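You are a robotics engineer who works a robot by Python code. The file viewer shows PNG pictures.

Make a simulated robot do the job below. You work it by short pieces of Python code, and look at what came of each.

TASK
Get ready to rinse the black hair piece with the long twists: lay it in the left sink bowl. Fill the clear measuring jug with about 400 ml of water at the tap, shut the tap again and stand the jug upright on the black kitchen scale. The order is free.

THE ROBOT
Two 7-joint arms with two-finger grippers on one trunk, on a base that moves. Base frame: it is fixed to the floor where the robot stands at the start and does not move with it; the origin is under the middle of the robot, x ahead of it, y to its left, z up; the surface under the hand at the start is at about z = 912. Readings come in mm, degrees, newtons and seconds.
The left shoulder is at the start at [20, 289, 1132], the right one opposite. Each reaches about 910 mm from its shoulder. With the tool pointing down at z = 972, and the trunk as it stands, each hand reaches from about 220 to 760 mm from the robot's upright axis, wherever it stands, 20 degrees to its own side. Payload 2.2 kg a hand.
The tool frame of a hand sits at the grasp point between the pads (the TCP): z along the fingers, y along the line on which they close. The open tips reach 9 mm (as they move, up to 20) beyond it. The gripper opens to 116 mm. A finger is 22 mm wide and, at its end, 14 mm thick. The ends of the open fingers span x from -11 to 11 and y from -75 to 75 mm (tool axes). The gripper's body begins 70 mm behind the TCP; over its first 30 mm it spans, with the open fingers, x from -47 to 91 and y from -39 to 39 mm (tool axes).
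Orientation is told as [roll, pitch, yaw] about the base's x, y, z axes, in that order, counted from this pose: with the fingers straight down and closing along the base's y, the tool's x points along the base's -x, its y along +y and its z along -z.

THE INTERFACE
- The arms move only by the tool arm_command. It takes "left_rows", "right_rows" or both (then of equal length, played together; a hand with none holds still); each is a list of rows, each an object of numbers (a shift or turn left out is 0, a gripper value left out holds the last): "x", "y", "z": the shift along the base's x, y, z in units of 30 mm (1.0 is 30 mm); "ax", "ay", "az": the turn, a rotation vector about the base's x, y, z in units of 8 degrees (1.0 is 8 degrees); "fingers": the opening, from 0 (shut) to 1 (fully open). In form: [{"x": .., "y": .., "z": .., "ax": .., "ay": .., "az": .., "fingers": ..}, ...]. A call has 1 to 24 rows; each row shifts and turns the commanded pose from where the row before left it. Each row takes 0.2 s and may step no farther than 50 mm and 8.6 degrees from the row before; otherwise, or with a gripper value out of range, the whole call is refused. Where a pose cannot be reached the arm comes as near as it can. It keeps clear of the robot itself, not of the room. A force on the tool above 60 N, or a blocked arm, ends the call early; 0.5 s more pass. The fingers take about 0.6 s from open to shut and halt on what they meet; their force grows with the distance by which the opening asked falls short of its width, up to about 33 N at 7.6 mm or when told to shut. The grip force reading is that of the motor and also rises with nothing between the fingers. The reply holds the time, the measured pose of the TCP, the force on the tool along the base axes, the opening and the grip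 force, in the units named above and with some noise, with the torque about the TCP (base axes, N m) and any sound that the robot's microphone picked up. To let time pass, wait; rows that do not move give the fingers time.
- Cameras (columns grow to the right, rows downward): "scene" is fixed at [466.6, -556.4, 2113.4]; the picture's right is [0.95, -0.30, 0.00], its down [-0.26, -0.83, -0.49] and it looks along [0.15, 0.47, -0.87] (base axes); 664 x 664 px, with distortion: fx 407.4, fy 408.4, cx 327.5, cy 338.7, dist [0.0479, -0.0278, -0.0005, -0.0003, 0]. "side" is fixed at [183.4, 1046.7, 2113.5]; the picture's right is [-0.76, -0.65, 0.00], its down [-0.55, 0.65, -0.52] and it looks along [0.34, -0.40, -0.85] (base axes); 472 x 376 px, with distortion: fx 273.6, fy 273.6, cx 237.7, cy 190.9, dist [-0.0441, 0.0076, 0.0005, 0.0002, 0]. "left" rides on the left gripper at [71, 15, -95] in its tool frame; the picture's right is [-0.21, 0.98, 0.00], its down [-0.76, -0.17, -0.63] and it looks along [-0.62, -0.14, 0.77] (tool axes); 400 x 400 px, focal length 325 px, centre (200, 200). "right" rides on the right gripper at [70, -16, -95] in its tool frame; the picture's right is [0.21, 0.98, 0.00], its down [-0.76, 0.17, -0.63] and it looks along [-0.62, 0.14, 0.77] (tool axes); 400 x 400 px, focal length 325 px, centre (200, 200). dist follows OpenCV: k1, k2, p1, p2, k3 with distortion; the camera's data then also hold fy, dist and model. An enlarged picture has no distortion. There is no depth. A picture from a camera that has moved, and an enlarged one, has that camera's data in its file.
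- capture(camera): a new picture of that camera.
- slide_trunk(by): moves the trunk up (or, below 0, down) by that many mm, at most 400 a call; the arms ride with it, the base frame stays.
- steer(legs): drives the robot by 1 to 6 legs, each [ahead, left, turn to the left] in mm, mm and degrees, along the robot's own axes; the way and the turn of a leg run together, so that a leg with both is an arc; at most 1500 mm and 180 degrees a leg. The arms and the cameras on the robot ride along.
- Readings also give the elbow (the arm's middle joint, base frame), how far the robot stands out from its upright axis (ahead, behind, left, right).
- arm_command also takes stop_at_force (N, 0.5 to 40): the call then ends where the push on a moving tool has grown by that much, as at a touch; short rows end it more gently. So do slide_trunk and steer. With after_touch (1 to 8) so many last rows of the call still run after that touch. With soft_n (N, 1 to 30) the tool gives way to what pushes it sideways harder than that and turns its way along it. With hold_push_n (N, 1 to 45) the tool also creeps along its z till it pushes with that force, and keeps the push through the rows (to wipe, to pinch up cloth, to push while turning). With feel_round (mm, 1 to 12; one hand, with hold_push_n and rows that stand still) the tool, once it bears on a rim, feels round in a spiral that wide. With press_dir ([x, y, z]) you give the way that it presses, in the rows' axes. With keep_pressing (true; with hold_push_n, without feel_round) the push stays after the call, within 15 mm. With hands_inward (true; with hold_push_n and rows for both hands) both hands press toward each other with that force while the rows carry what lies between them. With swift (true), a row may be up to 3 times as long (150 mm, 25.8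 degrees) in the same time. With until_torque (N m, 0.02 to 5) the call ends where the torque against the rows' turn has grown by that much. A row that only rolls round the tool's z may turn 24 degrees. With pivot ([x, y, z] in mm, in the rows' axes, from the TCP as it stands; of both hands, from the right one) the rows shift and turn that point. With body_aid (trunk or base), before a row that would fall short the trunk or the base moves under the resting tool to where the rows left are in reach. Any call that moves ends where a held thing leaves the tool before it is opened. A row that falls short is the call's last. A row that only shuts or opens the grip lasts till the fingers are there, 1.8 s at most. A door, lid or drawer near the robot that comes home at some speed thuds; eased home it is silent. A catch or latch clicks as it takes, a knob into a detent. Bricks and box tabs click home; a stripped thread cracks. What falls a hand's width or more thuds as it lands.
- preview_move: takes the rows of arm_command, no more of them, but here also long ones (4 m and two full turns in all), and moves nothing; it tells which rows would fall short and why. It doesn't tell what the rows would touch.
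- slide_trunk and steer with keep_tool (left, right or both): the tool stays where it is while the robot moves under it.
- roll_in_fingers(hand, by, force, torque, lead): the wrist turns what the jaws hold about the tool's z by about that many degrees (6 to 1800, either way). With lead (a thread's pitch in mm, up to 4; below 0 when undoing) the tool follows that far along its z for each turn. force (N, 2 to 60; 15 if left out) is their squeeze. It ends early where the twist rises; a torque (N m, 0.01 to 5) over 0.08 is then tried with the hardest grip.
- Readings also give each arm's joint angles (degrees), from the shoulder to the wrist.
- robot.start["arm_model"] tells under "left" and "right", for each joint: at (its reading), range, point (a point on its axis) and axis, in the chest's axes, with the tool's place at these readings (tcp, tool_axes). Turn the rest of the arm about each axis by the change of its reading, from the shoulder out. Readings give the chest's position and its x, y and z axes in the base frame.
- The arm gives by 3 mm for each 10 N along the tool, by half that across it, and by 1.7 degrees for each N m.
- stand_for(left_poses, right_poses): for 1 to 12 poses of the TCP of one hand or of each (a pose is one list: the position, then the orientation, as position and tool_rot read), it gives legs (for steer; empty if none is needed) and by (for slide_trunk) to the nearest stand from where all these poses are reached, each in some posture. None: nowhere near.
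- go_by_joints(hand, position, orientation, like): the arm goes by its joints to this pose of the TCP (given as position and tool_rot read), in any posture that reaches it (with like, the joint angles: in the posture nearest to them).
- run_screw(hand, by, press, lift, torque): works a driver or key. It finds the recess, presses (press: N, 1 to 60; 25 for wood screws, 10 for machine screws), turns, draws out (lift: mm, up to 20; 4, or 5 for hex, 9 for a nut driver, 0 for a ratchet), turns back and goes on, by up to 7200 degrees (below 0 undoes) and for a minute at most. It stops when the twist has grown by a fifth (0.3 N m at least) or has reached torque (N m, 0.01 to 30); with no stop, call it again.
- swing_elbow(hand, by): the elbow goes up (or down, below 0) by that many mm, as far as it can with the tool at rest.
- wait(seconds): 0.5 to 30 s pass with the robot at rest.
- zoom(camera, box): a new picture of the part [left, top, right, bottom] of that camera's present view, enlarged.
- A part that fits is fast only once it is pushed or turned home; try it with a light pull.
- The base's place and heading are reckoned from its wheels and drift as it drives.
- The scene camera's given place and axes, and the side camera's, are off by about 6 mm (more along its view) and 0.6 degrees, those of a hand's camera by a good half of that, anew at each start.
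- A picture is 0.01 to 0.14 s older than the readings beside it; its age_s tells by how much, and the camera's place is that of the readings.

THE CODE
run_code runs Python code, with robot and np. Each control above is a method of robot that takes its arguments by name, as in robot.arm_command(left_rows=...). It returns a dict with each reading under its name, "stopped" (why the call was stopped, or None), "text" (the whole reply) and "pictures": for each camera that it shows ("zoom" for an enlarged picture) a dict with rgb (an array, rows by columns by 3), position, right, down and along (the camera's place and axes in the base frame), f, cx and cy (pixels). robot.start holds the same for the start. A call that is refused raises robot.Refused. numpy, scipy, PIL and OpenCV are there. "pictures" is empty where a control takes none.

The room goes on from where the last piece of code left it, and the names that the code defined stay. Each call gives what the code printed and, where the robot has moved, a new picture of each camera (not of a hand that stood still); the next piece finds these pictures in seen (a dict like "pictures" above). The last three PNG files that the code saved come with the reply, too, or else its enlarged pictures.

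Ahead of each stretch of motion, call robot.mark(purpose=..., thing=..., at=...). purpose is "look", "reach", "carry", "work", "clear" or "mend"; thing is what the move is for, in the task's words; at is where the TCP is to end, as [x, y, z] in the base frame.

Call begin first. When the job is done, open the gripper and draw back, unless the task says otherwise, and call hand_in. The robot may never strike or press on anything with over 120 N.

Request:
begin()

```text
The code runs in /workdir/runs/start0.
clock: 0.0
left_position: [417.8, 279.5, 1158.2]
left_tool_rot: [0.0, 0.1, 0.1]
left_ft_force: [0.1, -0.3, -0.2]
left_ft_torque: [0.02, 0.01, 0.02]
left_grip_width: 114.2
left_gripper_force: 0.0
left_joint angles: [170.1, 16.6, 15.4, 108.9, -20.2, -66.8, 21.2]
left_elbow: [108.5, 384.0, 1472.3]
right_position: [538.7, -91.1, 1160.8]
right_tool_rot: [-0.1, 0.2, 0.0]
right_ft_force: [0.4, -0.1, 0.1]
right_ft_torque: [-0.01, 0.01, -0.01]
right_grip_width: 114.3
right_gripper_force: 0.1
right_joint angles: [148.9, -7.4, 22.9, 73.1, -6.0, -75.4, 24.8]
right_elbow: [230.2, -228.2, 1425.3]
trunk travel left (down, up): [-276.0, 214.0]
robot x, y, heading: [-2.8, -3.1, 0.1]
stands out: [590.0, 274.0, 456.0, 351.0]
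chest position: [4.7, 1.7, 1130.5]
chest axes: [[1.0, 0.0, -0.0035], [0.0, 1.0, -0.0014], [0.0035, 0.0014, 1.0]]
at 0 s; pictures: scene, right, left, side
```

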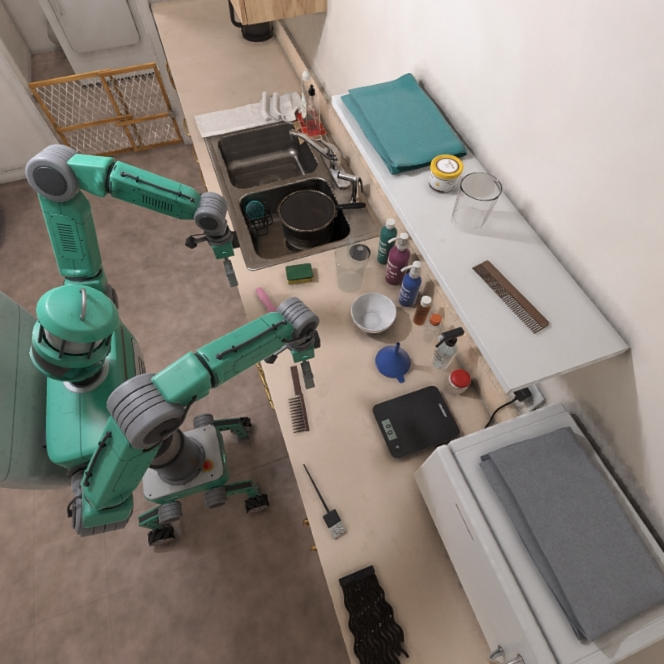

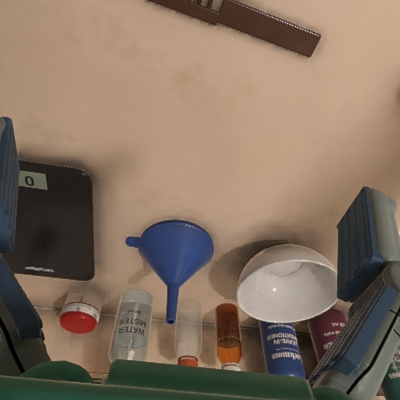

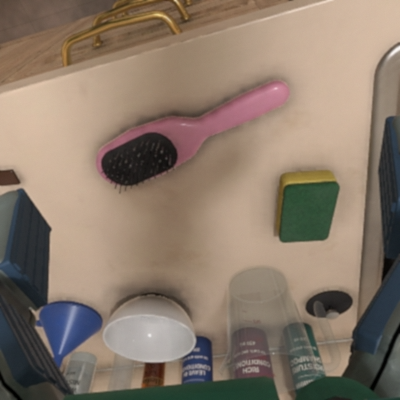

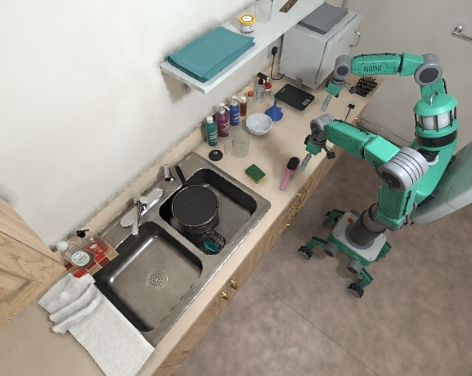

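```python
from PIL import Image
import json
def save(p,name):
    Image.fromarray(np.asarray(p['rgb']).astype(np.uint8)).save(name)
Z={}
def zoom(cam,box,name):
    r=robot.zoom(camera=cam,box=box)
    p=r['pictures']['zoom']; Z[name]=p; save(p,name+'.png'); 
    print(name,p['rgb'].shape,{k:v for k,v in p.items() if k!='rgb'})
    return p
print(robot.start.keys())
print({k:{kk:vv for kk,vv in v.items() if kk!='rgb'} for k,v in robot.start['pictures'].items()})
print(robot.start['arm_model'])
zoom('scene',[190,90,390,290],'sink')
zoom('scene',[310,150,520,360],'jugs')
zoom('scene',[270,464,470,664],'hair')
```

```text
dict_keys(['stopped', 'text', 'clock', 'left_position', 'left_tool_rot', 'left_ft_force', 'left_ft_torque', 'left_grip_width', 'left_gripper_force', 'left_joint angles', 'left_elbow', 'right_position', 'right_tool_rot', 'right_ft_force', 'right_ft_torque', 'right_grip_width', 'right_gripper_force', 'right_joint angles', 'right_elbow', 'trunk travel left (down, up)', 'robot x, y, heading', 'stands out', 'chest position', 'chest axes', 'pictures', 'arm_model'])
{'scene': {'position': array([ 466.6, -556.4, 2113.4]), 'right': array([ 0.9541, -0.2994,  0.    ]), 'down': array([-0.2609, -0.8315, -0.4904]), 'along': array([ 0.1468,  0.4679, -0.8715]), 'f': 407.4, 'cx': 327.5, 'cy': 338.7, 'fy': 408.4, 'dist': array([ 0.0479, -0.0278, -0.0005, -0.0003,  0.    ]), 'model': 'radial', 'age_s': 0.025}, 'right': {'position': array([ 466.4, -106. , 1256.4]), 'right': array([-2.141e-01,  9.768e-01, -1.000e-04]), 'down': array([0.7566, 0.1659, 0.6325]), 'along': array([ 0.6178,  0.1353, -0.7746]), 'f': 324.7, 'cx': 200.0, 'cy': 200.0, 'age_s': 0.024}, 'left': {'position': array([ 347.9,  296.3, 1253.6]), 'right': array([ 0.2161,  0.9764, -0.001 ]), 'down': array([ 0.7572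, -0.1669,  0.6316]), 'along': array([ 0.6164, -0.1372, -0.7754]), 'f': 324.7, 'cx': 200.0, 'cy': 200.0, 'age_s': 0.032}, 'side': {'position': array([ 183.4, 1046.7, 2113.5]), 'right': array([-0.7623, -0.6473,  0.    ]), 'down': array([-0.5531,  0.6513, -0.5195]), 'along': array([ 0.3362, -0.396 , -0.8545]), 'f': 273.6, 'cx': 237.7, 'cy': 190.9, 'fy': 273.6, 'dist': array([-0.0441,  0.0076,  0.0005,  0.0002,  0.    ]), 'model': 'radial', 'age_s': 0.045}}
{'left': {'at': [170.07, 16.57, 15.38, 108.85, -20.21, -66.79, 21.24], 'range': [[-66.0, 170.0], [-23.0, 147.0], [-147.0, 147.0], [2.0, 144.0], [-164.0, 164.0], [-115.0, 115.0], [-172.0, 172.0]], 'point': [[16.0, 214.1, 1.4], [16.0, 287.0, 1.5], [33.7, 318.0, 104.7], [105.0, 382.4, 342.7], [211.9, 352.5, 327.9], [408.2, 276.6, 239.0], [408.6, 276.7, 184.0]], 'axis': [[0.0, -1.0, -0.0014], [-0.9856, -0.0002, 0.169], [-0.162, -0.2839, -0.9451], [0.215, 0.9245, -0.3146], [-0.8591, 0.3323, 0.3893], [-0.3622, -0.9321, -0.0037], [-0.0062, -0.0016, 1.0]], 'slides': [False, False, False, False, False, False, False], 'tcp': [409.5, 277.0, 31.4], 'tool_axes': [[-1.0, 0.0, -0.0062], [0.0, 1.0, 0.0016], [0.0062, 0.0016, -1.0]]}, 'right': {'at': [148.86, -7.37, 22.89, 73.12, -5.97, -75.37, 24.83], 'range': [[-66.0, 170.0], [-23.0, 147.0], [-147.0, 147.0], [2.0, 144.0], [-164.0, 164.0], [-115.0, 115.0], [-172.0, 172.0]], 'point': [[16.0, -217.2, 0.8], [16.0, -290.1, 0.7], [71.7, -276.3, 93.6], [225.5, -231.8, 294.3], [328.4, -187.8, 297.9], [529.3, -94.8, 241.6], [529.7, -94.7, 186.6]], 'axis': [[0.0, -1.0, -0.0014], [0.8577, 0.0007, -0.5141], [0.5098, 0.1271, 0.8508], [-0.3944, 0.9135, 0.0999], [0.8796, 0.4067, -0.2466], [0.4199, -0.9076, 0.0008], [0.006, 0.0018, -1.0]], 'slides': [False, False, False, False, False, False, False], 'tcp':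 [530.6, -94.5, 34.0], 'tool_axes': [[-1.0, 0.0, -0.006], [0.0, 1.0, 0.0018], [0.006, 0.0018, -1.0]]}}
sink (664, 664, 3) {'position': array([ 466.6, -556.4, 2113.4]), 'right': array([ 0.9541, -0.2994,  0.    ]), 'down': array([-0.2609, -0.8315, -0.4904]), 'along': array([ 0.1468,  0.4679, -0.8715]), 'f': 1359.0, 'cx': 455.8, 'cy': 820.2, 'age_s': 0.025}
jugs (664, 664, 3) {'position': array([ 466.6, -556.4, 2113.4]), 'right': array([ 0.9541, -0.2994,  0.    ]), 'down': array([-0.2609, -0.8315, -0.4904]), 'along': array([ 0.1468,  0.4679, -0.8715]), 'f': 1298.5, 'cx': 55.8, 'cy': 595.2, 'age_s': 0.025}
hair (664, 664, 3) {'position': array([ 466.6, -556.4, 2113.4]), 'right': array([ 0.9541, -0.2994,  0.    ]), 'down': array([-0.2609, -0.8315, -0.4904]), 'along': array([ 0.1468,  0.4679, -0.8715]), 'f': 1362.3, 'cx': 191.3, 'cy': -408.5, 'age_s': 0.025}
at 0 s; pictures: sink.png, jugs.png, hair.png
```

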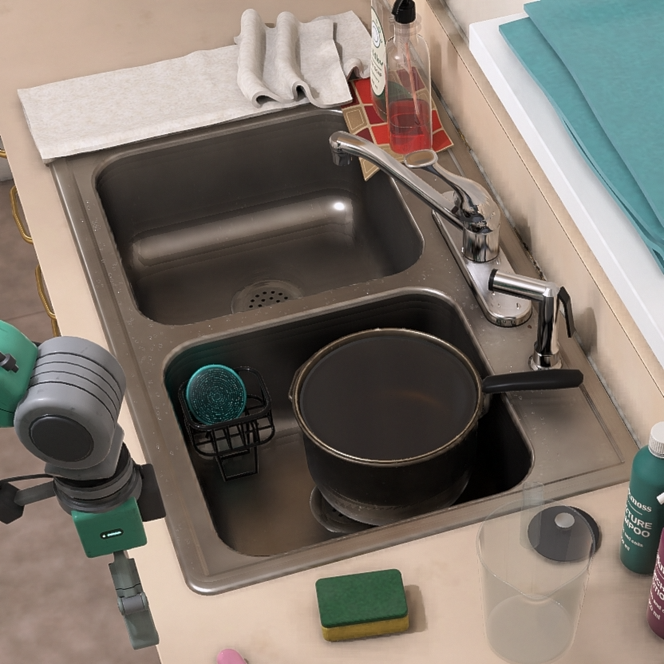

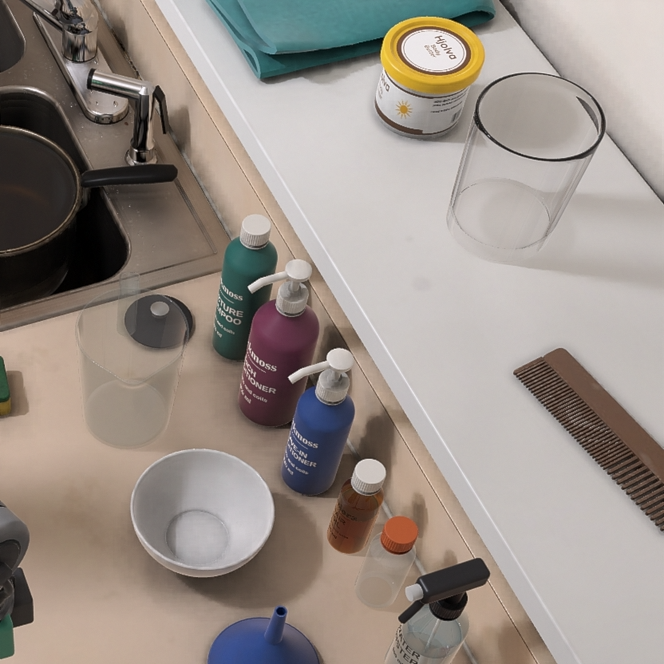

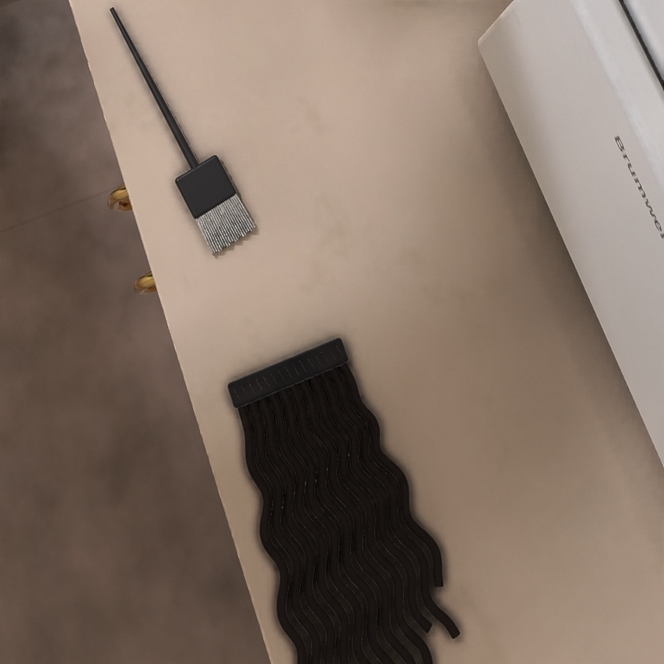

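```python
zoom('side',[100,150,200,250],'s_tap')
zoom('side',[200,90,290,180],'s_jug')
zoom('side',[320,20,420,120],'s_hair')
```

```text
s_tap (376, 472, 3) {'position': array([ 183.4, 1046.7, 2113.5]), 'right': array([-0.7623, -0.6473,  0.    ]), 'down': array([-0.5531,  0.6513, -0.5195]), 'along': array([ 0.3362, -0.396 , -0.8545]), 'f': 1016.8, 'cx': 565.3, 'cy': 153.9, 'age_s': 0.045}
s_jug (376, 472, 3) {'position': array([ 183.4, 1046.7, 2113.5]), 'right': array([-0.7623, -0.6473,  0.    ]), 'down': array([-0.5531,  0.6513, -0.5195]), 'along': array([ 0.3362, -0.396 , -0.8545]), 'f': 1133.7, 'cx': 205.4, 'cy': 421.3, 'age_s': 0.045}
s_hair (376, 472, 3) {'position': array([ 183.4, 1046.7, 2113.5]), 'right': array([-0.7623, -0.6473,  0.    ]), 'down': array([-0.5531,  0.6513, -0.5195]), 'along': array([ 0.3362, -0.396 , -0.8545]), 'f': 975.6, 'cx': -248.0, 'cy': 630.8, 'age_s': 0.045}
at 0 s; pictures: s_tap.png, s_jug.png, s_hair.png
```

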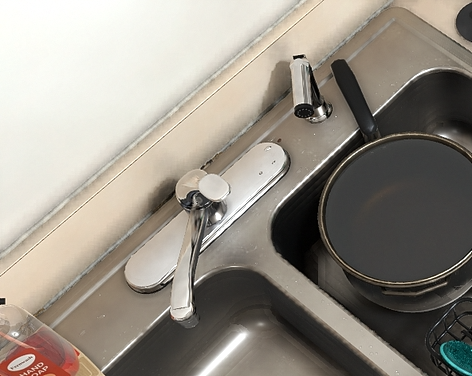

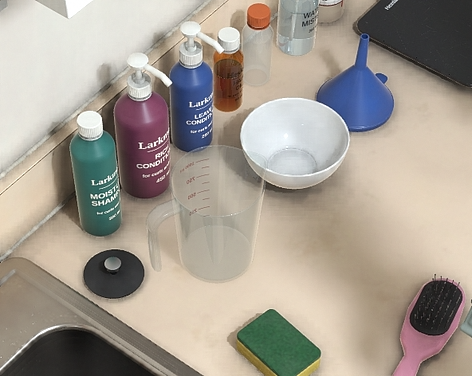

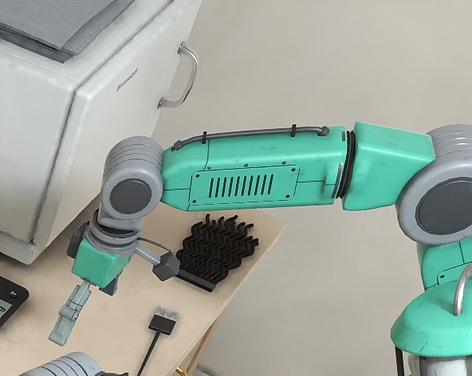

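```python
zoom('scene',[275,110,375,210],'tap')
zoom('scene',[312,222,392,302],'jug')
zoom('scene',[360,365,470,475],'scale')
```

```text
tap (664, 664, 3) {'position': array([ 466.6, -556.4, 2113.4]), 'right': array([ 0.9541, -0.2994,  0.    ]), 'down': array([-0.2609, -0.8315, -0.4904]), 'along': array([ 0.1468,  0.4679, -0.8715]), 'f': 2718.0, 'cx': 348.3, 'cy': 1508.8, 'age_s': 0.025}
jug (664, 664, 3) {'position': array([ 466.6, -556.4, 2113.4]), 'right': array([ 0.9541, -0.2994,  0.    ]), 'down': array([-0.2609, -0.8315, -0.4904]), 'along': array([ 0.1468,  0.4679, -0.8715]), 'f': 3385.1, 'cx': 128.7, 'cy': 965.4, 'age_s': 0.025}
scale (664, 664, 3) {'position': array([ 466.6, -556.4, 2113.4]), 'right': array([ 0.9541, -0.2994,  0.    ]), 'down': array([-0.2609, -0.8315, -0.4904]), 'along': array([ 0.1468,  0.4679, -0.8715]), 'f': 2473.2, 'cx': -196.6, 'cy': -158.4, 'age_s': 0.025}
at 0 s; pictures: tap.png, jug.png, scale.png
```

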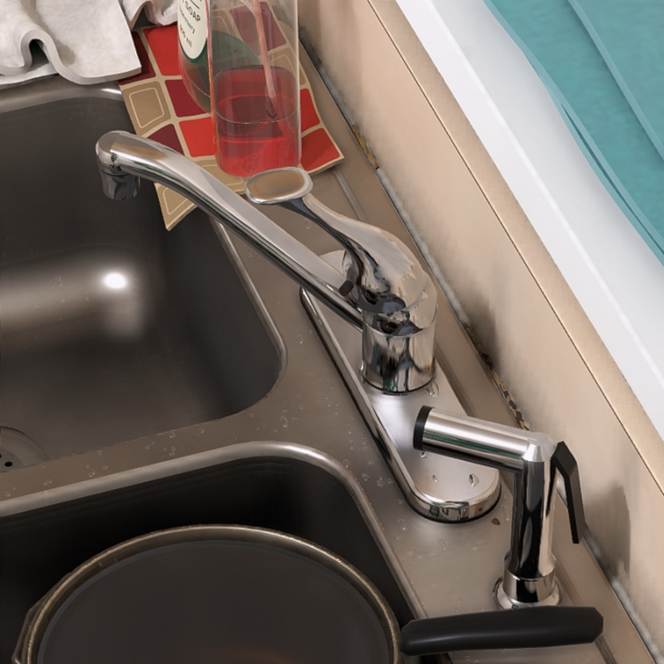

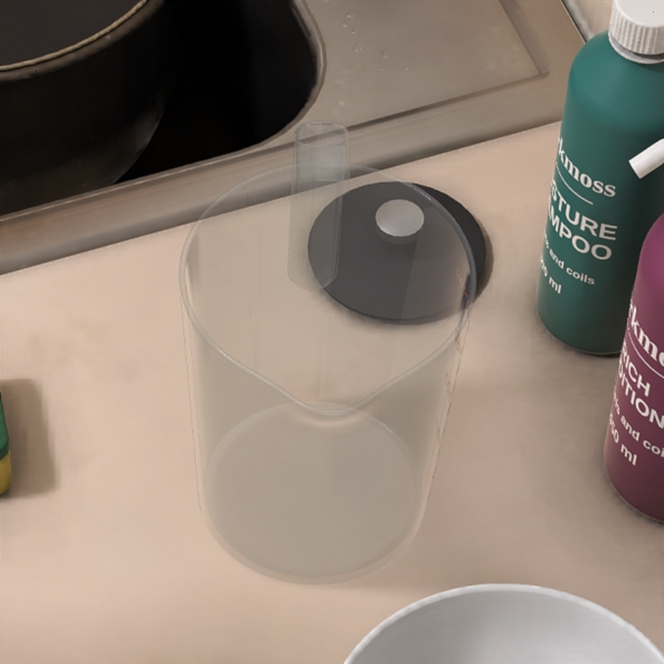

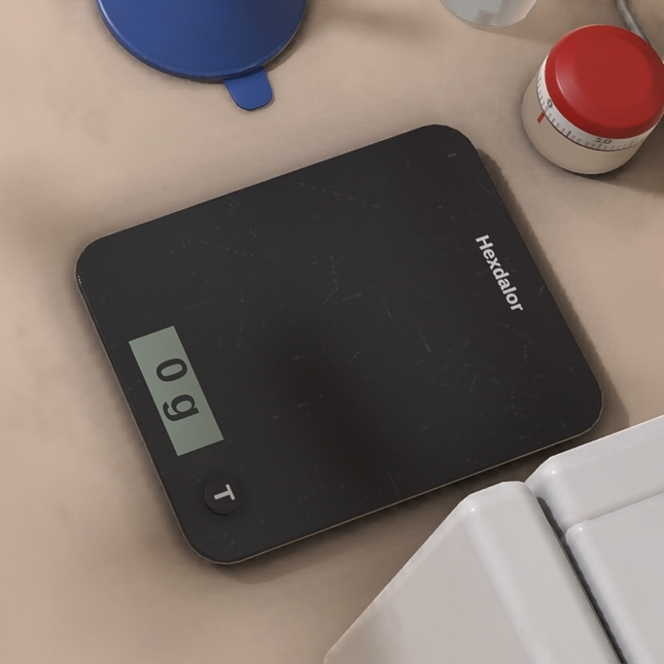

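```python
import cv2
np.set_printoptions(precision=1,suppress=True,linewidth=150)
def ray(p,u,v):
    if 'dist' in p and p.get('dist') is not None:
        K=np.array([[p['f'],0,p['cx']],[0,p.get('fy',p['f']),p['cy']],[0,0,1]])
        x,y=cv2.undistortPoints(np.array([[[u,v]]],float),K,np.array(p['dist'],float))[0,0]
    else:
        x=(u-p['cx'])/p['f']; y=(v-p['cy'])/p['f']
    d=np.array(p['along'])+x*np.array(p['right'])+y*np.array(p['down'])
    return np.array(p['position'],float),d/np.linalg.norm(d)
def onz(p,u,v,z=912):
    o,d=ray(p,u,v); return o+d*(z-o[2])/d[2]
def tri(*obs):
    A=np.zeros((3,3));b=np.zeros(3);R=[]
    for p,u,v in obs:
        o,d=ray(p,u,v);M=np.eye(3)-np.outer(d,d);A+=M;b+=M@o;R.append((o,M))
    X=np.linalg.solve(A,b)
    return X,[round(float(np.linalg.norm(M@(X-o))),1) for o,M in R]
def proj(p,X):
    d=np.array(X,float)-np.array(p['position'])
    x=d@p['right']/(d@p['along']);y=d@p['down']/(d@p['along'])
    if p.get('dist') is not None:
        k1,k2,p1,p2,k3=p['dist'];r2=x*x+y*y;s=1+k1*r2+k2*r2*r2+k3*r2**3
        x,y=x*s+2*p1*x*y+p2*(r2+2*x*x),y*s+p1*(r2+2*y*y)+2*p2*x*y
    return np.array([p['cx']+p['f']*x,p['cy']+p.get('fy',p['f'])*y])
S0=robot.start['pictures']
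print('stopper knob',tri((Z['jug'],398,216),(Z['s_jug'],113,263),(S0['left'],332,313)))
print('spout tip top',tri((Z['tap'],118,145),(Z['s_tap'],181,309)))
print('spout outlet',tri((Z['tap'],121,190),(Z['s_tap'],188,321)))
print('lever tip',tri((Z['tap'],279,184),(Z['s_tap'],214,187)))
print('tap base',tri((Z['tap'],398,370),(Z['s_tap'],211,209)))
print('tap top',tri((Z['tap'],405,285),(Z['s_tap'],194,190)))
print('funnel tip',tri((Z['jugs'],281,611),(Z['s_jug'],365,37),(S0['right'],171,322)))
print('green cap',tri((Z['jugs'],256,226),(Z['s_jug'],89,119)))
print('orange cap',tri((Z['jugs'],400,530),(Z['s_jug'],259,10)))
print('white cap',tri((Z['jugs'],370,472),(Z['s_jug'],229,35)))
print('jug bottom',tri((Z['jug'],312,492),(Z['s_jug'],216,254)),onz(Z['jug'],312,492,914),onz(Z['s_jug'],216,254,914))
print('jug top',tri((Z['jug'],327,280),(Z['s_jug'],217,180)))
print('sprayer head',tri((Z['tap'],424,428),(Z['s_tap'],304,111)))
print('pot handle end',tri((Z['tap'],598,625),(Z['s_tap'],339,63)))
for n,uv in dict(a=(229,385),b=(341,338),c=(350,362),d=(237,408),e=(457,637)).items(): print('hair',n,onz(Z['hair'],*uv,920))
for uv in [(75,255),(455,112),(612,422),(205,575),(222,494),(177,390)]: print('scale',onz(Z['scale'],*uv,930))
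for uv in [(70,0),(270,660)]: print('edge',onz(Z['hair'],*uv))
for uv in [(92,165),(345,105),(430,262),(140,328),(160,350),(445,283),(540,480),(215,562),(190,595),(50,165)]: print('sink',onz(Z['sink'],*uv,915))
zoom('side',[215,110,265,160],'s_jug2')
zoom('side',[60,200,220,360],'s_bowl')
zoom('left',[200,250,350,400],'l_jug')
```

```text
stopper knob (array([892.3, 404.3, 945.9]), [3.3, 5.2, 6.6])
spout tip top (array([ 799.2,  987.8, 1051.7]), [1.6, 1.6])
spout outlet (array([ 799.6,  990.1, 1019.6]), [1.3, 1.3])
lever tip (array([ 869.3,  869. , 1088.8]), [1.7, 1.7])
tap base (array([945.1, 867.5, 942.2]), [2.4, 2.4])
tap top (array([948.8, 872.6, 998.3]), [4.5, 4.5])
funnel tip (array([ 839.1,  -63.6, 1044.5]), [3.9, 3.7, 5.0])
green cap (array([ 969.4,  343.1, 1112.6]), [0.3, 0.3])
orange cap (array([ 985.8,  -14.8, 1047.1]), [0.5, 0.5])
white cap (array([ 984.1,   54.7, 1049.6]), [1.3, 1.3])
jug bottom (array([813.2, 284.6, 923.7]), [1.5, 1.5]) [817.6 292.  914. ] [816.7 278.5 914. ]
jug top (array([ 813. ,  283.6, 1064.7]), [0.6, 0.6])
sprayer head (array([ 909.9,  711.2, 1027.2]), [1.5, 1.5])
pot handle end (array([984.5, 600.9, 952.3]), [2.6, 2.6])
hair a [ 488.5 -581.9  920. ]
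hair b [ 580.3 -578.   920. ]
hair c [ 581.3 -595.1  920. ]
hair d [ 489.6 -597.9  920. ]
hair e [ 593.5 -775.1  920. ]
scale [ 724.7 -189.   930. ]
scale [ 939.4 -175.1  930. ]
scale [ 943.4 -346.6  930. ]
scale [ 727.7 -355.4  930. ]
scale [ 749.7 -322.4  930. ]
scale [ 748.  -268.7  930. ]
edge [ 447.3 -267.2  912. ]
edge [ 464.  -749.2  912. ]
sink [ 499.  1234.3  915. ]
sink [ 869.7 1260.3  915. ]
sink [888.4 901.4 915. ]
sink [500.4 892.  915. ]
sink [516.8 845.1 915. ]
sink [895.2 856.5 915. ]
sink [900.7 496.  915. ]
sink [508.7 489.  915. ]
sink [471.8 450.9 915. ]
sink [ 443.4 1251.7  915. ]
s_jug2 (376, 472, 3) {'position': array([ 183.4, 1046.7, 2113.5]), 'right': array([-0.8, -0.6,  0. ]), 'down': array([-0.6,  0.7, -0.5]), 'along': array([ 0.3, -0.4, -0.9]), 'f': 2045.7, 'cx': 218.6, 'cy': 607.3, 'age_s': 0.045}
s_bowl (376, 472, 3) {'position': array([ 183.4, 1046.7, 2113.5]), 'right': array([-0.8, -0.6,  0. ]), 'down': array([-0.6,  0.7, -0.5]), 'along': array([ 0.3, -0.4, -0.9]), 'f': 622.3, 'cx': 464.9, 'cy': -20.8, 'age_s': 0.045}
l_jug (400, 400, 3) {'position': array([ 347.9,  296.3, 1253.6]), 'right': array([ 0.2,  1. , -0. ]), 'down': array([ 0.8, -0.2,  0.6]), 'along': array([ 0.6, -0.1, -0.8]), 'f': 865.9, 'cx': 0.0, 'cy': -133.3, 'age_s': 0.032}
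at 0 s; pictures: s_jug2.png, s_bowl.png, l_jug.png
```

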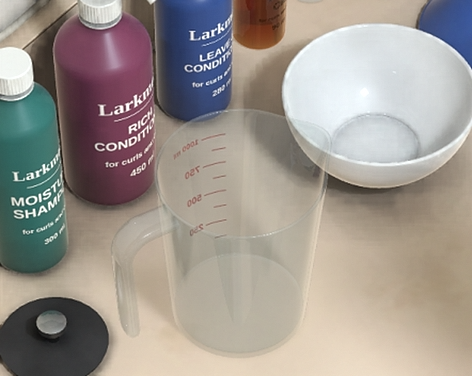

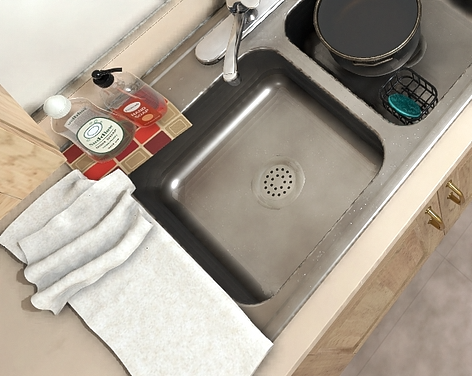

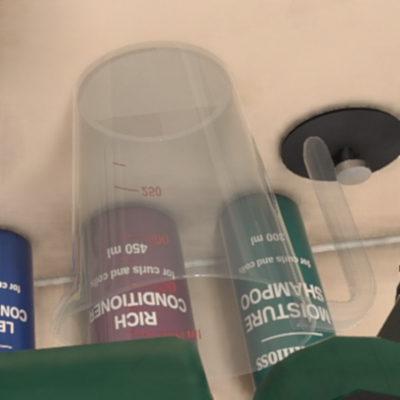

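```python
print('shelf front-left',tri((Z['sink'],470,25),(S0['side'],205,89)))
print('drain',tri((Z['sink'],268,300),(Z['s_bowl'],278,181)))
print('lid',tri((Z['jugs'],432,50),(S0['side'],247,18)))
print('micro corner',tri((Z['hair'],480,40),(Z['s_hair'],75,92)))
zoom('scene',[130,0,350,160],'far')
zoom('side',[230,0,400,200],'s_counter')
zoom('side',[118,180,168,240],'s_tap2')
```

```text
shelf front-left (array([ 807.8,  494.9, 1466.8]), [1.0, 1.0])
drain (array([ 689.2, 1059.5,  777.3]), [1.8, 1.8])
lid (array([ 940.9,   93.6, 1521.3]), [0.3, 0.3])
micro corner (array([ 733. , -434.8, 1240.6]), [43.8, 43.8])
far (664, 664, 3) {'position': array([ 466.6, -556.4, 2113.4]), 'right': array([ 1. , -0.3,  0. ]), 'down': array([-0.3, -0.8, -0.5]), 'along': array([ 0.1,  0.5, -0.9]), 'f': 1248.1, 'cx': 595.4, 'cy': 1028.7, 'age_s': 0.025}
s_counter (376, 472, 3) {'position': array([ 183.4, 1046.7, 2113.5]), 'right': array([-0.8, -0.6,  0. ]), 'down': array([-0.6,  0.7, -0.5]), 'along': array([ 0.3, -0.4, -0.9]), 'f': 497.7, 'cx': 90.3, 'cy': 359.6, 'age_s': 0.045}
s_tap2 (376, 472, 3) {'position': array([ 183.4, 1046.7, 2113.5]), 'right': array([-0.8, -0.6,  0. ]), 'down': array([-0.6,  0.7, -0.5]), 'along': array([ 0.3, -0.4, -0.9]), 'f': 1699.0, 'cx': 828.3, 'cy': 68.5, 'age_s': 0.045}
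at 0 s; pictures: far.png, s_counter.png, s_tap2.png
```

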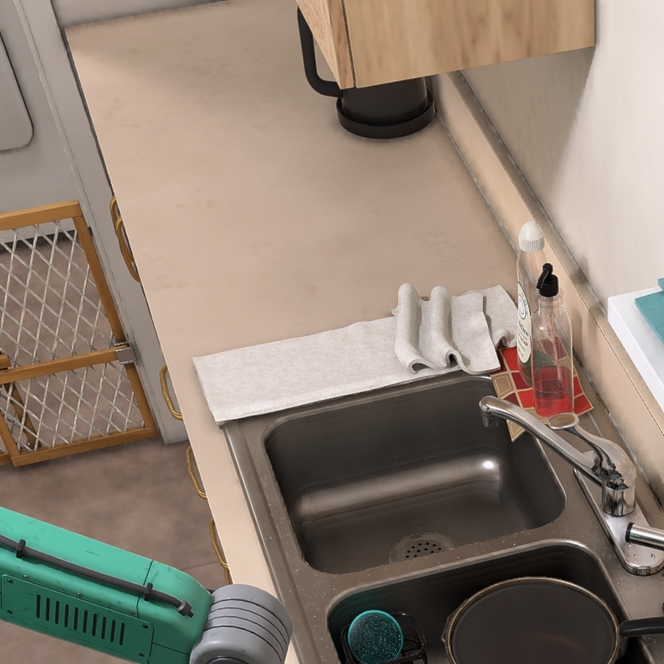

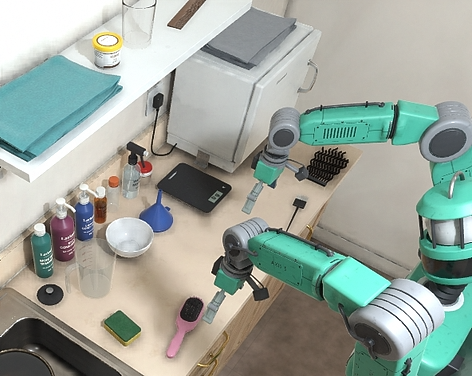

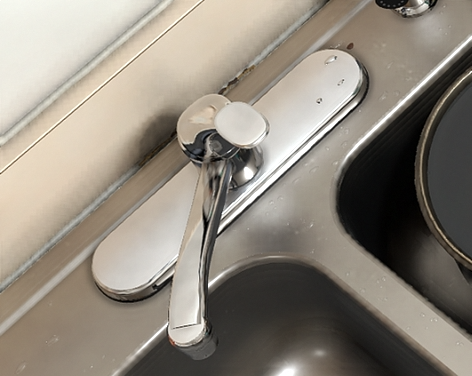

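```python
print('handle tip',tri((Z['jug'],313,286),(Z['s_jug2'],132,334),(Z['l_jug'],315,139)))
print('handle corner',tri((Z['jug'],322,130),(Z['s_jug2'],120,240),(Z['l_jug'],362,315)))
print('lip',tri((Z['jug'],328,412),(Z['s_jug2'],322,122),(Z['l_jug'],52,328)))
print('wheels',onz(S0['scene'],268,503,40),onz(S0['scene'],252,428,40),onz(S0['scene'],150,538,40))
def enh(p,name,sc=2,lo=0.5,hi=99.5):
    im=np.asarray(p['rgb']).astype(np.uint8)
    lab=cv2.cvtColor(im,cv2.COLOR_RGB2LAB)
    lab[...,0]=cv2.createCLAHE(clipLimit=4,tileGridSize=(4,4)).apply(lab[...,0])
    im=cv2.cvtColor(lab,cv2.COLOR_LAB2RGB)
    im=cv2.resize(im,None,fx=sc,fy=sc,interpolation=cv2.INTER_CUBIC)
    Image.fromarray(im).save(name); return im
zoom('scene',[180,210,270,300],'lh')
zoom('scene',[255,305,345,395],'rh')
zoom('side',[280,85,370,175],'s_h')
for k,P in dict(L=robot.start['left_position'],R=robot.start['right_position']).items():
    for s in (-1,1):
        X=np.array(P)+[0,s*64,-9]
        print(k,s,proj(Z['lh' if k=='L' else 'rh'],X),proj(Z['s_h'],X))
```

```text
handle tip (array([840.5, 376.8, 950.4]), [4.6, 5.1, 6.9])
handle corner (array([ 842.7,  375.9, 1050.7]), [2.6, 1.6, 3.6])
lip (array([ 792.6,  219.7, 1067.8]), [1.7, 5.8, 5.5])
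wheels [ 280.7 -208.4   40. ] [283.9 168.4  40. ] [-260.2 -188.7   40. ]
lh (664, 664, 3) {'position': array([ 466.6, -556.4, 2113.4]), 'right': array([ 1. , -0.3,  0. ]), 'down': array([-0.3, -0.8, -0.5]), 'along': array([ 0.1,  0.5, -0.9]), 'f': 3027.3, 'cx': 1088.6, 'cy': 948.5, 'age_s': 0.025}
rh (664, 664, 3) {'position': array([ 466.6, -556.4, 2113.4]), 'right': array([ 1. , -0.3,  0. ]), 'down': array([-0.3, -0.8, -0.5]), 'along': array([ 0.1,  0.5, -0.9]), 'f': 3008.4, 'cx': 534.5, 'cy': 248.7, 'age_s': 0.025}
s_h (376, 472, 3) {'position': array([ 183.4, 1046.7, 2113.5]), 'right': array([-0.8, -0.6,  0. ]), 'down': array([-0.6,  0.7, -0.5]), 'along': array([ 0.3, -0.4, -0.9]), 'f': 1122.0, 'cx': -126.7, 'cy': 441.5, 'age_s': 0.045}
L -1 [384.8 552.4] [200.6 286.6]
L 1 [325.9 314.4] [135.9 359.2]
R -1 [385.4 594.4] [274.8  61.7]
R 1 [288.4 283.4] [221.6 116.1]
at 0 s; pictures: lh.png, rh.png, s_h.png
```

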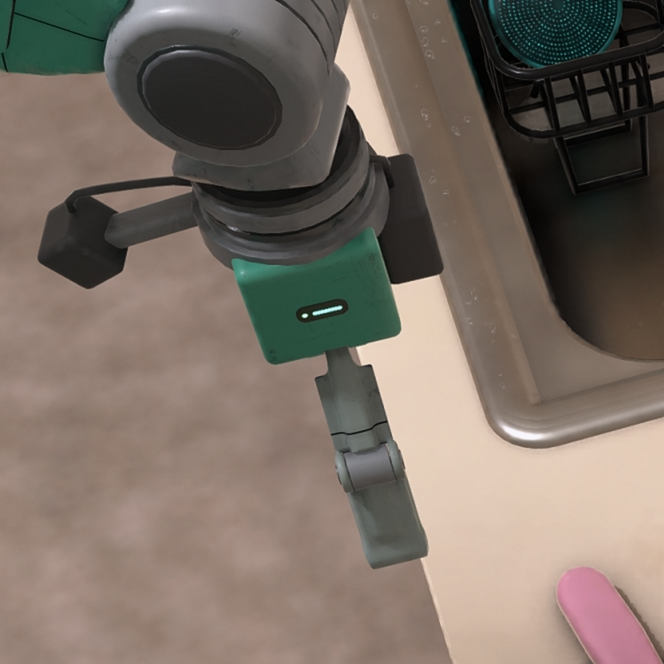

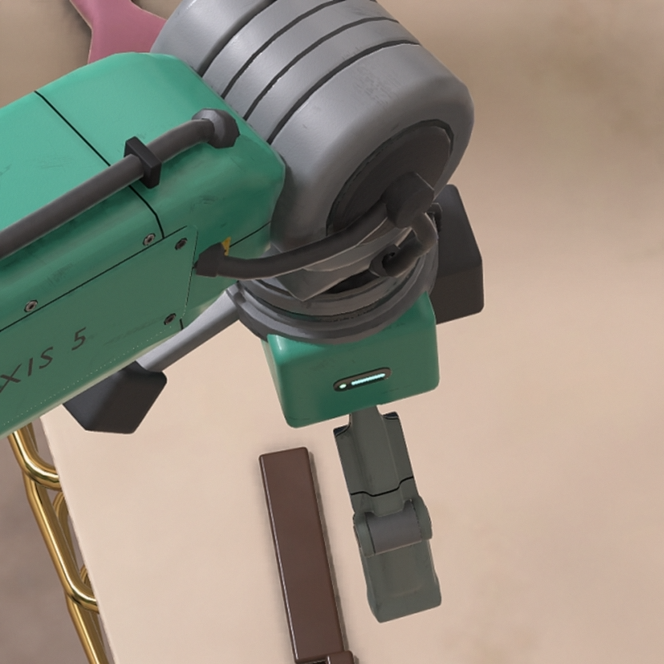

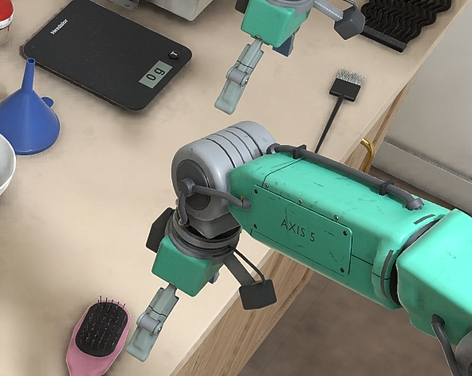

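```python
def gam(p,name,g=0.5,sc=1):
    im=(255*(np.asarray(p['rgb'])/255.)**g).astype(np.uint8)
    if sc!=1: im=cv2.resize(im,None,fx=sc,fy=sc,interpolation=cv2.INTER_CUBIC)
    Image.fromarray(im).save(name)
def zoom(cam,box,name,g=1,sc=1):
    r=robot.zoom(camera=cam,box=box)
    p=r['pictures']['zoom']; Z[name]=p; gam(p,name+'.png',g,sc); p['cam']=cam
    return p
zoom('scene',[325,552,395,622],'band',0.5)
zoom('side',[345,68,387,104],'s_band',0.5,2)
zoom('scene',[400,400,664,664],'micro')
```

```text
at 0 s; pictures: band.png, s_band.png, micro.png
```

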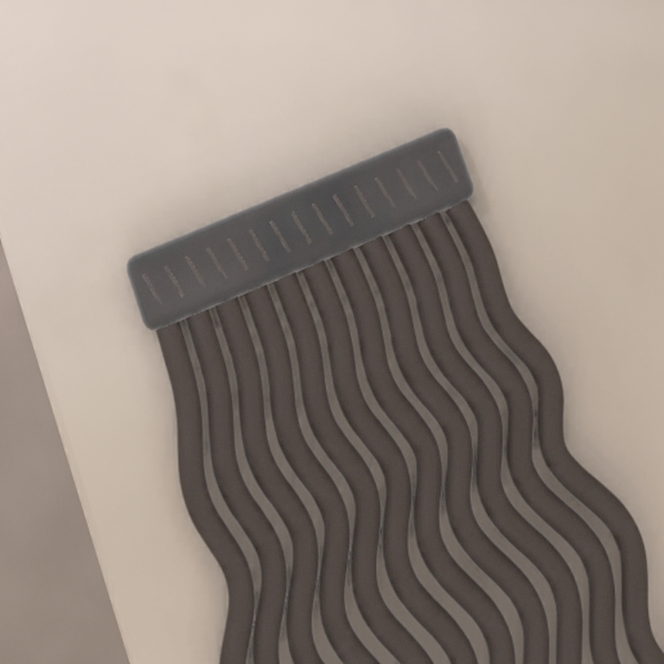

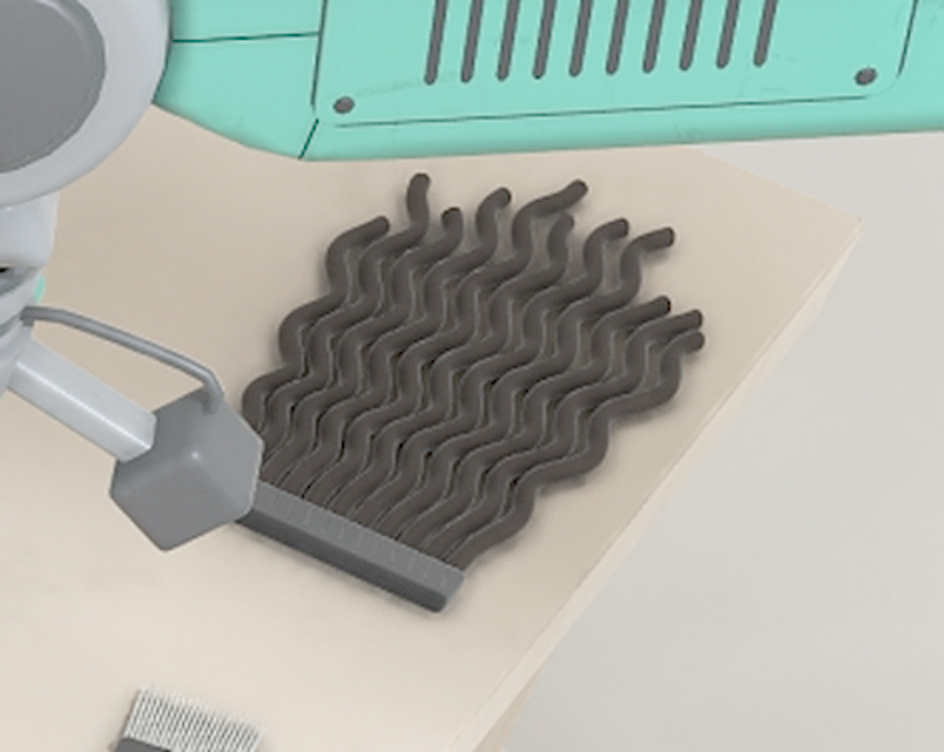

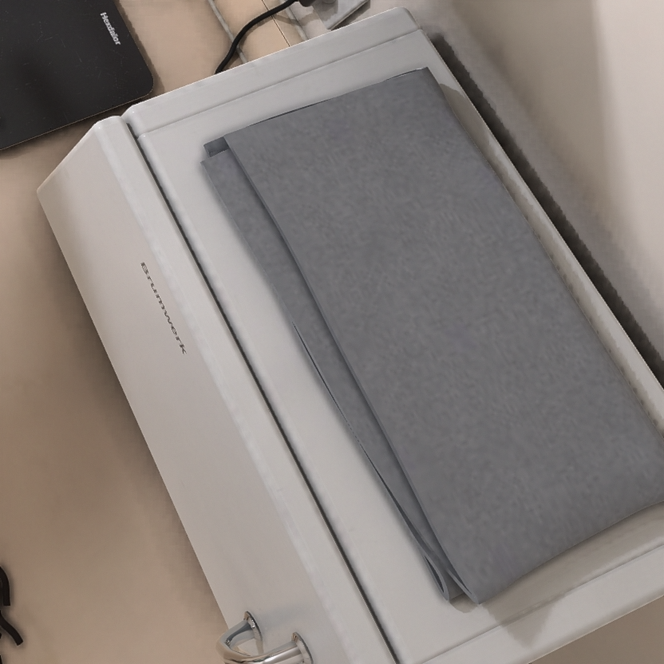

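```python
from scipy.spatial.transform import Rotation as Rot, Slerp
from scipy.optimize import least_squares
from scipy.interpolate import CubicSpline, PchipInterpolator
for k in ['sink','jugs','hair','tap','jug','scale','far','lh','rh']: Z[k]['cam']='scene'
for k in ['s_tap','s_jug','s_hair','s_jug2','s_bowl','s_counter','s_tap2','s_h']: Z[k]['cam']='side'
Z['l_jug']['cam']='left'
for k in S0: S0[k]['cam']=k
CAL={k:np.zeros(6) for k in ['scene','side','left','right']}
def cor(p,C=None):
    c=(C or CAL)[p['cam']]
    M=np.array([p['right'],p['down'],p['along']]).T
    M2=M@Rot.from_rotvec(np.radians(c[3:])).as_matrix()
    q=dict(p); q['position']=np.array(p['position'])+M@c[:3]; q['right'],q['down'],q['along']=M2.T
    return q
TIES=[[(Z['jug'],398,216),(Z['s_jug2'],51,321),(Z['l_jug'],353,175)],
 [(Z['tap'],279,184),(Z['s_tap2'],241,124)],
 [(Z['jugs'],281,611),(Z['s_jug'],365,37),(S0['right'],171,322)],
 [(Z['jugs'],256,226),(Z['s_jug'],89,119)],[(Z['jugs'],400,530),(Z['s_jug'],259,10)],[(Z['jugs'],370,472),(Z['s_jug'],229,35)],
 [(Z['tap'],424,428),(Z['s_tap'],304,111)],
 [(Z['jug'],313,286),(Z['s_jug2'],132,334),(Z['l_jug'],315,139)],
 [(Z['jugs'],432,50),(Z['s_counter'],107,41)],
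 [(Z['jugs'],203,511),(Z['s_jug'],295,137),(S0['left'],149,335),(S0['right'],290,291)],
 [(Z['scale'],222,494),(Z['s_h'],174,55)],
 [(Z['band'],129,260),(Z['s_band'],223,296)],
 [(Z['sink'],359,598),(Z['s_jug'],278,343),(S0['left'],308,212)],
]
LP=np.array(robot.start['left_position']);RP=np.array(robot.start['right_position'])
KNOWN=[(LP+[0,-71,-9],Z['lh'],399,562),(RP+[0,-71,-9],Z['rh'],408,613),(LP+[0,71,-9],Z['s_h'],134,356),(RP+[0,71,-9],Z['s_h'],223,111)]
def perp(p,u,v,X):
    o,d=ray(p,u,v); w=X-o; return w-d*(w@d)
def BA():
    names=list(CAL)
    def res(x):
        C={n:x[6*i:6*i+6] for i,n in enumerate(names)}; r=[]
        for n in names:
            s=np.array([4,4,7,.4,.4,.4])*(1 if n in('scene','side') else .55); r+=list(C[n]/s)
        for t in TIES:
            ob=[(cor(p,C),u,v) for p,u,v in t]; X,_=tri(*ob)
            for o in ob: r+=list(perp(*o,X)/1.2)
        for X,p,u,v in KNOWN: r+=list(perp(cor(p,C),u,v,X)/1.5)
        return np.array(r)
    s=least_squares(res,np.concatenate([CAL[n] for n in names]))
    for i,n in enumerate(names): CAL[n]=s.x[6*i:6*i+6]; print(n,np.round(CAL[n],2).tolist())
    print('cost',s.cost)
BA()
def T(*obs): return tri(*[(cor(p),u,v) for p,u,v in obs])
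def ON(p,u,v,z=912): return onz(cor(p),u,v,z)
for t in TIES: print(T(*t))
print('jug bottom',T((Z['jug'],312,492),(Z['s_jug2'],239,304),(Z['l_jug'],154,92)))
print('jug top',T((Z['jug'],327,280),(Z['s_jug2'],241,173)))
print('handle corner',T((Z['jug'],322,130),(Z['s_jug2'],120,240),(Z['l_jug'],362,315)))
print('drain',T((Z['sink'],268,300),(Z['s_bowl'],278,181)))
print([ON(Z['band'],*uv,928) for uv in [(127,258),(453,125),(476,197),(148,331)]])

R0=Rot.from_matrix(np.diag([-1.,1,-1]))
def RR(rpy): return Rot.from_euler('xyz',rpy,degrees=True)*R0
ST=dict(robot.start)
def upd(r):
    for k,v in r.items():
        if k!='pictures': ST[k]=v
    return r
def pose(h): return np.array(ST[h+'_position'],float),RR(ST[h+'_tool_rot'])
def show(h=None):
    for hh in ([h] if h else ['left','right']):
        print(hh,ST[hh+'_position'],ST[hh+'_tool_rot'],'F',ST[hh+'_ft_force'],'T',ST[hh+'_ft_torque'],'w',ST[hh+'_grip_width'],ST[hh+'_gripper_force'],'q',ST[hh+'_joint angles'],'el',ST[hh+'_elbow'])
    print('t',ST['clock'],'stopped',ST['stopped'],'base',ST['robot x, y, heading'],'chest',ST['chest position'])
def plan(h,wps,fingers=None,step=40,astep=7.5,n=None,start=None,fspan=(0,0.8)):
    p0,r0=start or pose(h)
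    P=[p0]+[np.array(w[0],float) for w in wps]; Rs=[r0]
    for w in wps: Rs.append(Rs[-1] if w[1] is None else RR(w[1]))
    seg=[max(np.linalg.norm(P[i+1]-P[i])/step,np.degrees((Rs[i+1]*Rs[i].inv()).magnitude())/astep,1e-3) for i in range(len(P)-1)]
    s=np.r_[0,np.cumsum(seg)]
    f=PchipInterpolator(s,np.array(P)); sl=Slerp(s,Rot.concatenate(Rs))
    n=n or int(np.ceil(s[-1]))+2
    while True:
        v=np.minimum(1,np.minimum((np.arange(n)+.7)/2.2,(n-np.arange(n)-.4)/2.6)); u=np.r_[0,np.cumsum(v)]/v.sum()*s[-1]; u=np.clip(u,0,s[-1])
        X=f(u);Q=sl(u); rows=[];ok=True
        g0=min(1,ST[h+'_grip_width']/114.3)
        for i in range(n):
            d=X[i+1]-X[i]; a=np.degrees((Q[i+1]*Q[i].inv()).as_rotvec())
            if np.linalg.norm(d)>49 or np.linalg.norm(a)>8.5: ok=False
            row=dict(x=d[0]/30,y=d[1]/30,z=d[2]/30,ax=a[0]/8,ay=a[1]/8,az=a[2]/8)
            if fingers is not None and (i+1)/n>fspan[0]: row['fingers']=g0+(fingers-g0)*min(1,((i+1)/n-fspan[0])/(fspan[1]-fspan[0]))
            rows.append({k:float(x) for k,x in row.items()})
        if ok: return rows
        n+=1
def go(h,wps,fingers=None,step=40,astep=7.5,n=None,extra=[],fspan=(0,0.8),**kw):
    rows=plan(h,wps,fingers,step,astep,n,fspan=fspan)+extra
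    assert len(rows)<=24,len(rows)
    r=upd(robot.arm_command(**{h+'_rows':rows},**kw)); show(h); return r
def prev(h,wps,**k):
    rows=plan(h,wps,**k); print(len(rows),robot.preview_move(**{h+'_rows':rows})['text'])
prev('right',[([531,-588,990],[0,0,-87.5]),([531,-588,927],None)],step=45)
prev('left',[([650,430,1100],[0,-45,-15]),([836,378,995],[0,-55,-17])])
```

```text
scene [-2.35, 1.17, 3.41, 0.02, -0.17, 0.08]
side [1.1, 0.94, -1.01, -0.34, -0.17, -0.07]
left [-0.37, -0.04, 4.53, 0.1, -0.11, -0.13]
right [0.62, 0.73, 3.38, -0.04, 0.0, 0.01]
cost 13.703835451766217
(array([890.5, 407.5, 942.4]), [0.5, 0.6, 0.8])
(array([ 866.3,  876.7, 1083.3]), [0.5, 0.5])
(array([ 837.9,  -59.5, 1039.1]), [0.9, 1.0, 1.2])
(array([ 967.4,  350.1, 1104.9]), [0.8, 0.8])
(array([ 984.8,   -8.4, 1036.8]), [0.8, 0.8])
(array([ 982.8,   61.3, 1039.7]), [0.1, 0.1])
(array([ 907. ,  718.7, 1020.8]), [0.3, 0.3])
(array([838.3, 380.1, 944.9]), [1.7, 1.9, 2.0])
(array([ 940.6,  101.1, 1511.8]), [0.3, 0.3])
(array([827. , 104.2, 977.7]), [0.5, 0.9, 0.8, 1.1])
(array([ 741.9, -321.1,  933.5]), [0.4, 0.4])
(array([ 482.3, -577.9,  923.6]), [0.2, 0.2])
(array([641.7, 368.6, 943.7]), [1.6, 2.2, 0.7])
jug bottom (array([810.1, 290.8, 917.5]), [0.6, 0.6, 1.0])
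jug top (array([ 809.9,  290.2, 1056.9]), [0.1, 0.1])
handle corner (array([ 840.5,  379.1, 1045.4]), [2.5, 2.6, 3.1])
drain (array([ 684.9, 1068.7,  770.9]), [0.5, 0.5])
[array([ 482.1, -577.2,  928. ]), array([ 574.2, -574.1,  928. ]), array([ 574.1, -591.5,  928. ]), array([ 482.2, -594.4,  928. ])]
22 every row is in reach
15 every row is in reach
at 0 s; pictures: scene, side
```

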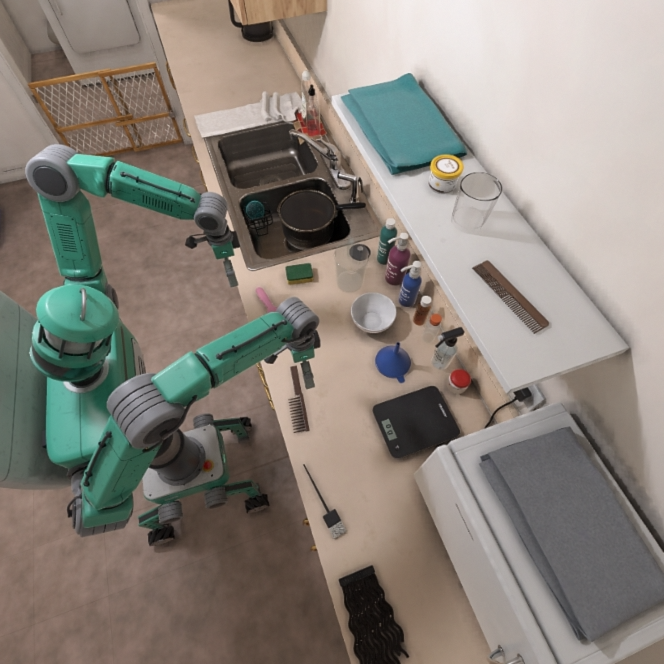

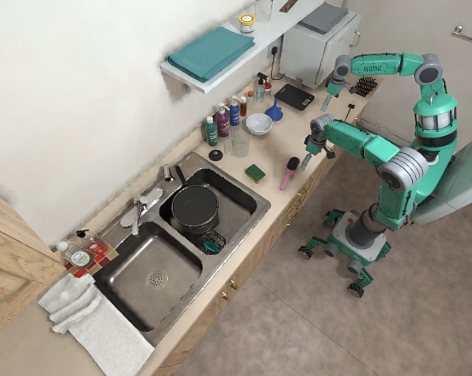

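```python
robot.mark(purpose='reach',thing='black hair piece with the long twists',at=[528,-584,927])
go('right',[([530,-500,1060],[0,0,-75]),([528,-584.5,975],[0,0,-88])],step=45)
def cap(cam,name=None,g=1,sc=2):
    p=robot.capture(camera=cam)['pictures'][cam]; p['cam']=cam
    if name: Z[name]=p; gam(p,name+'.png',g,sc)
    return p
cap('right','r1',0.6)
```

```text
right [526.9, -586.4, 977.5] [0.3, 0.2, -87.9] F [-0.2, 0.4, 0.6] T [-0.03, 0.02, 0.01] w 114.3 0.0 q [136.9, 21.9, -21.7, 77.7, 0.1, -54.5, 57.3] el [267.8, -434.3, 1356.4]
t 4.2 stopped None base [-2.8, -3.1, 0.1] chest [5.4, -2.1, 1130.3]
at 4 s; pictures: scene, right, side, r1.png
```

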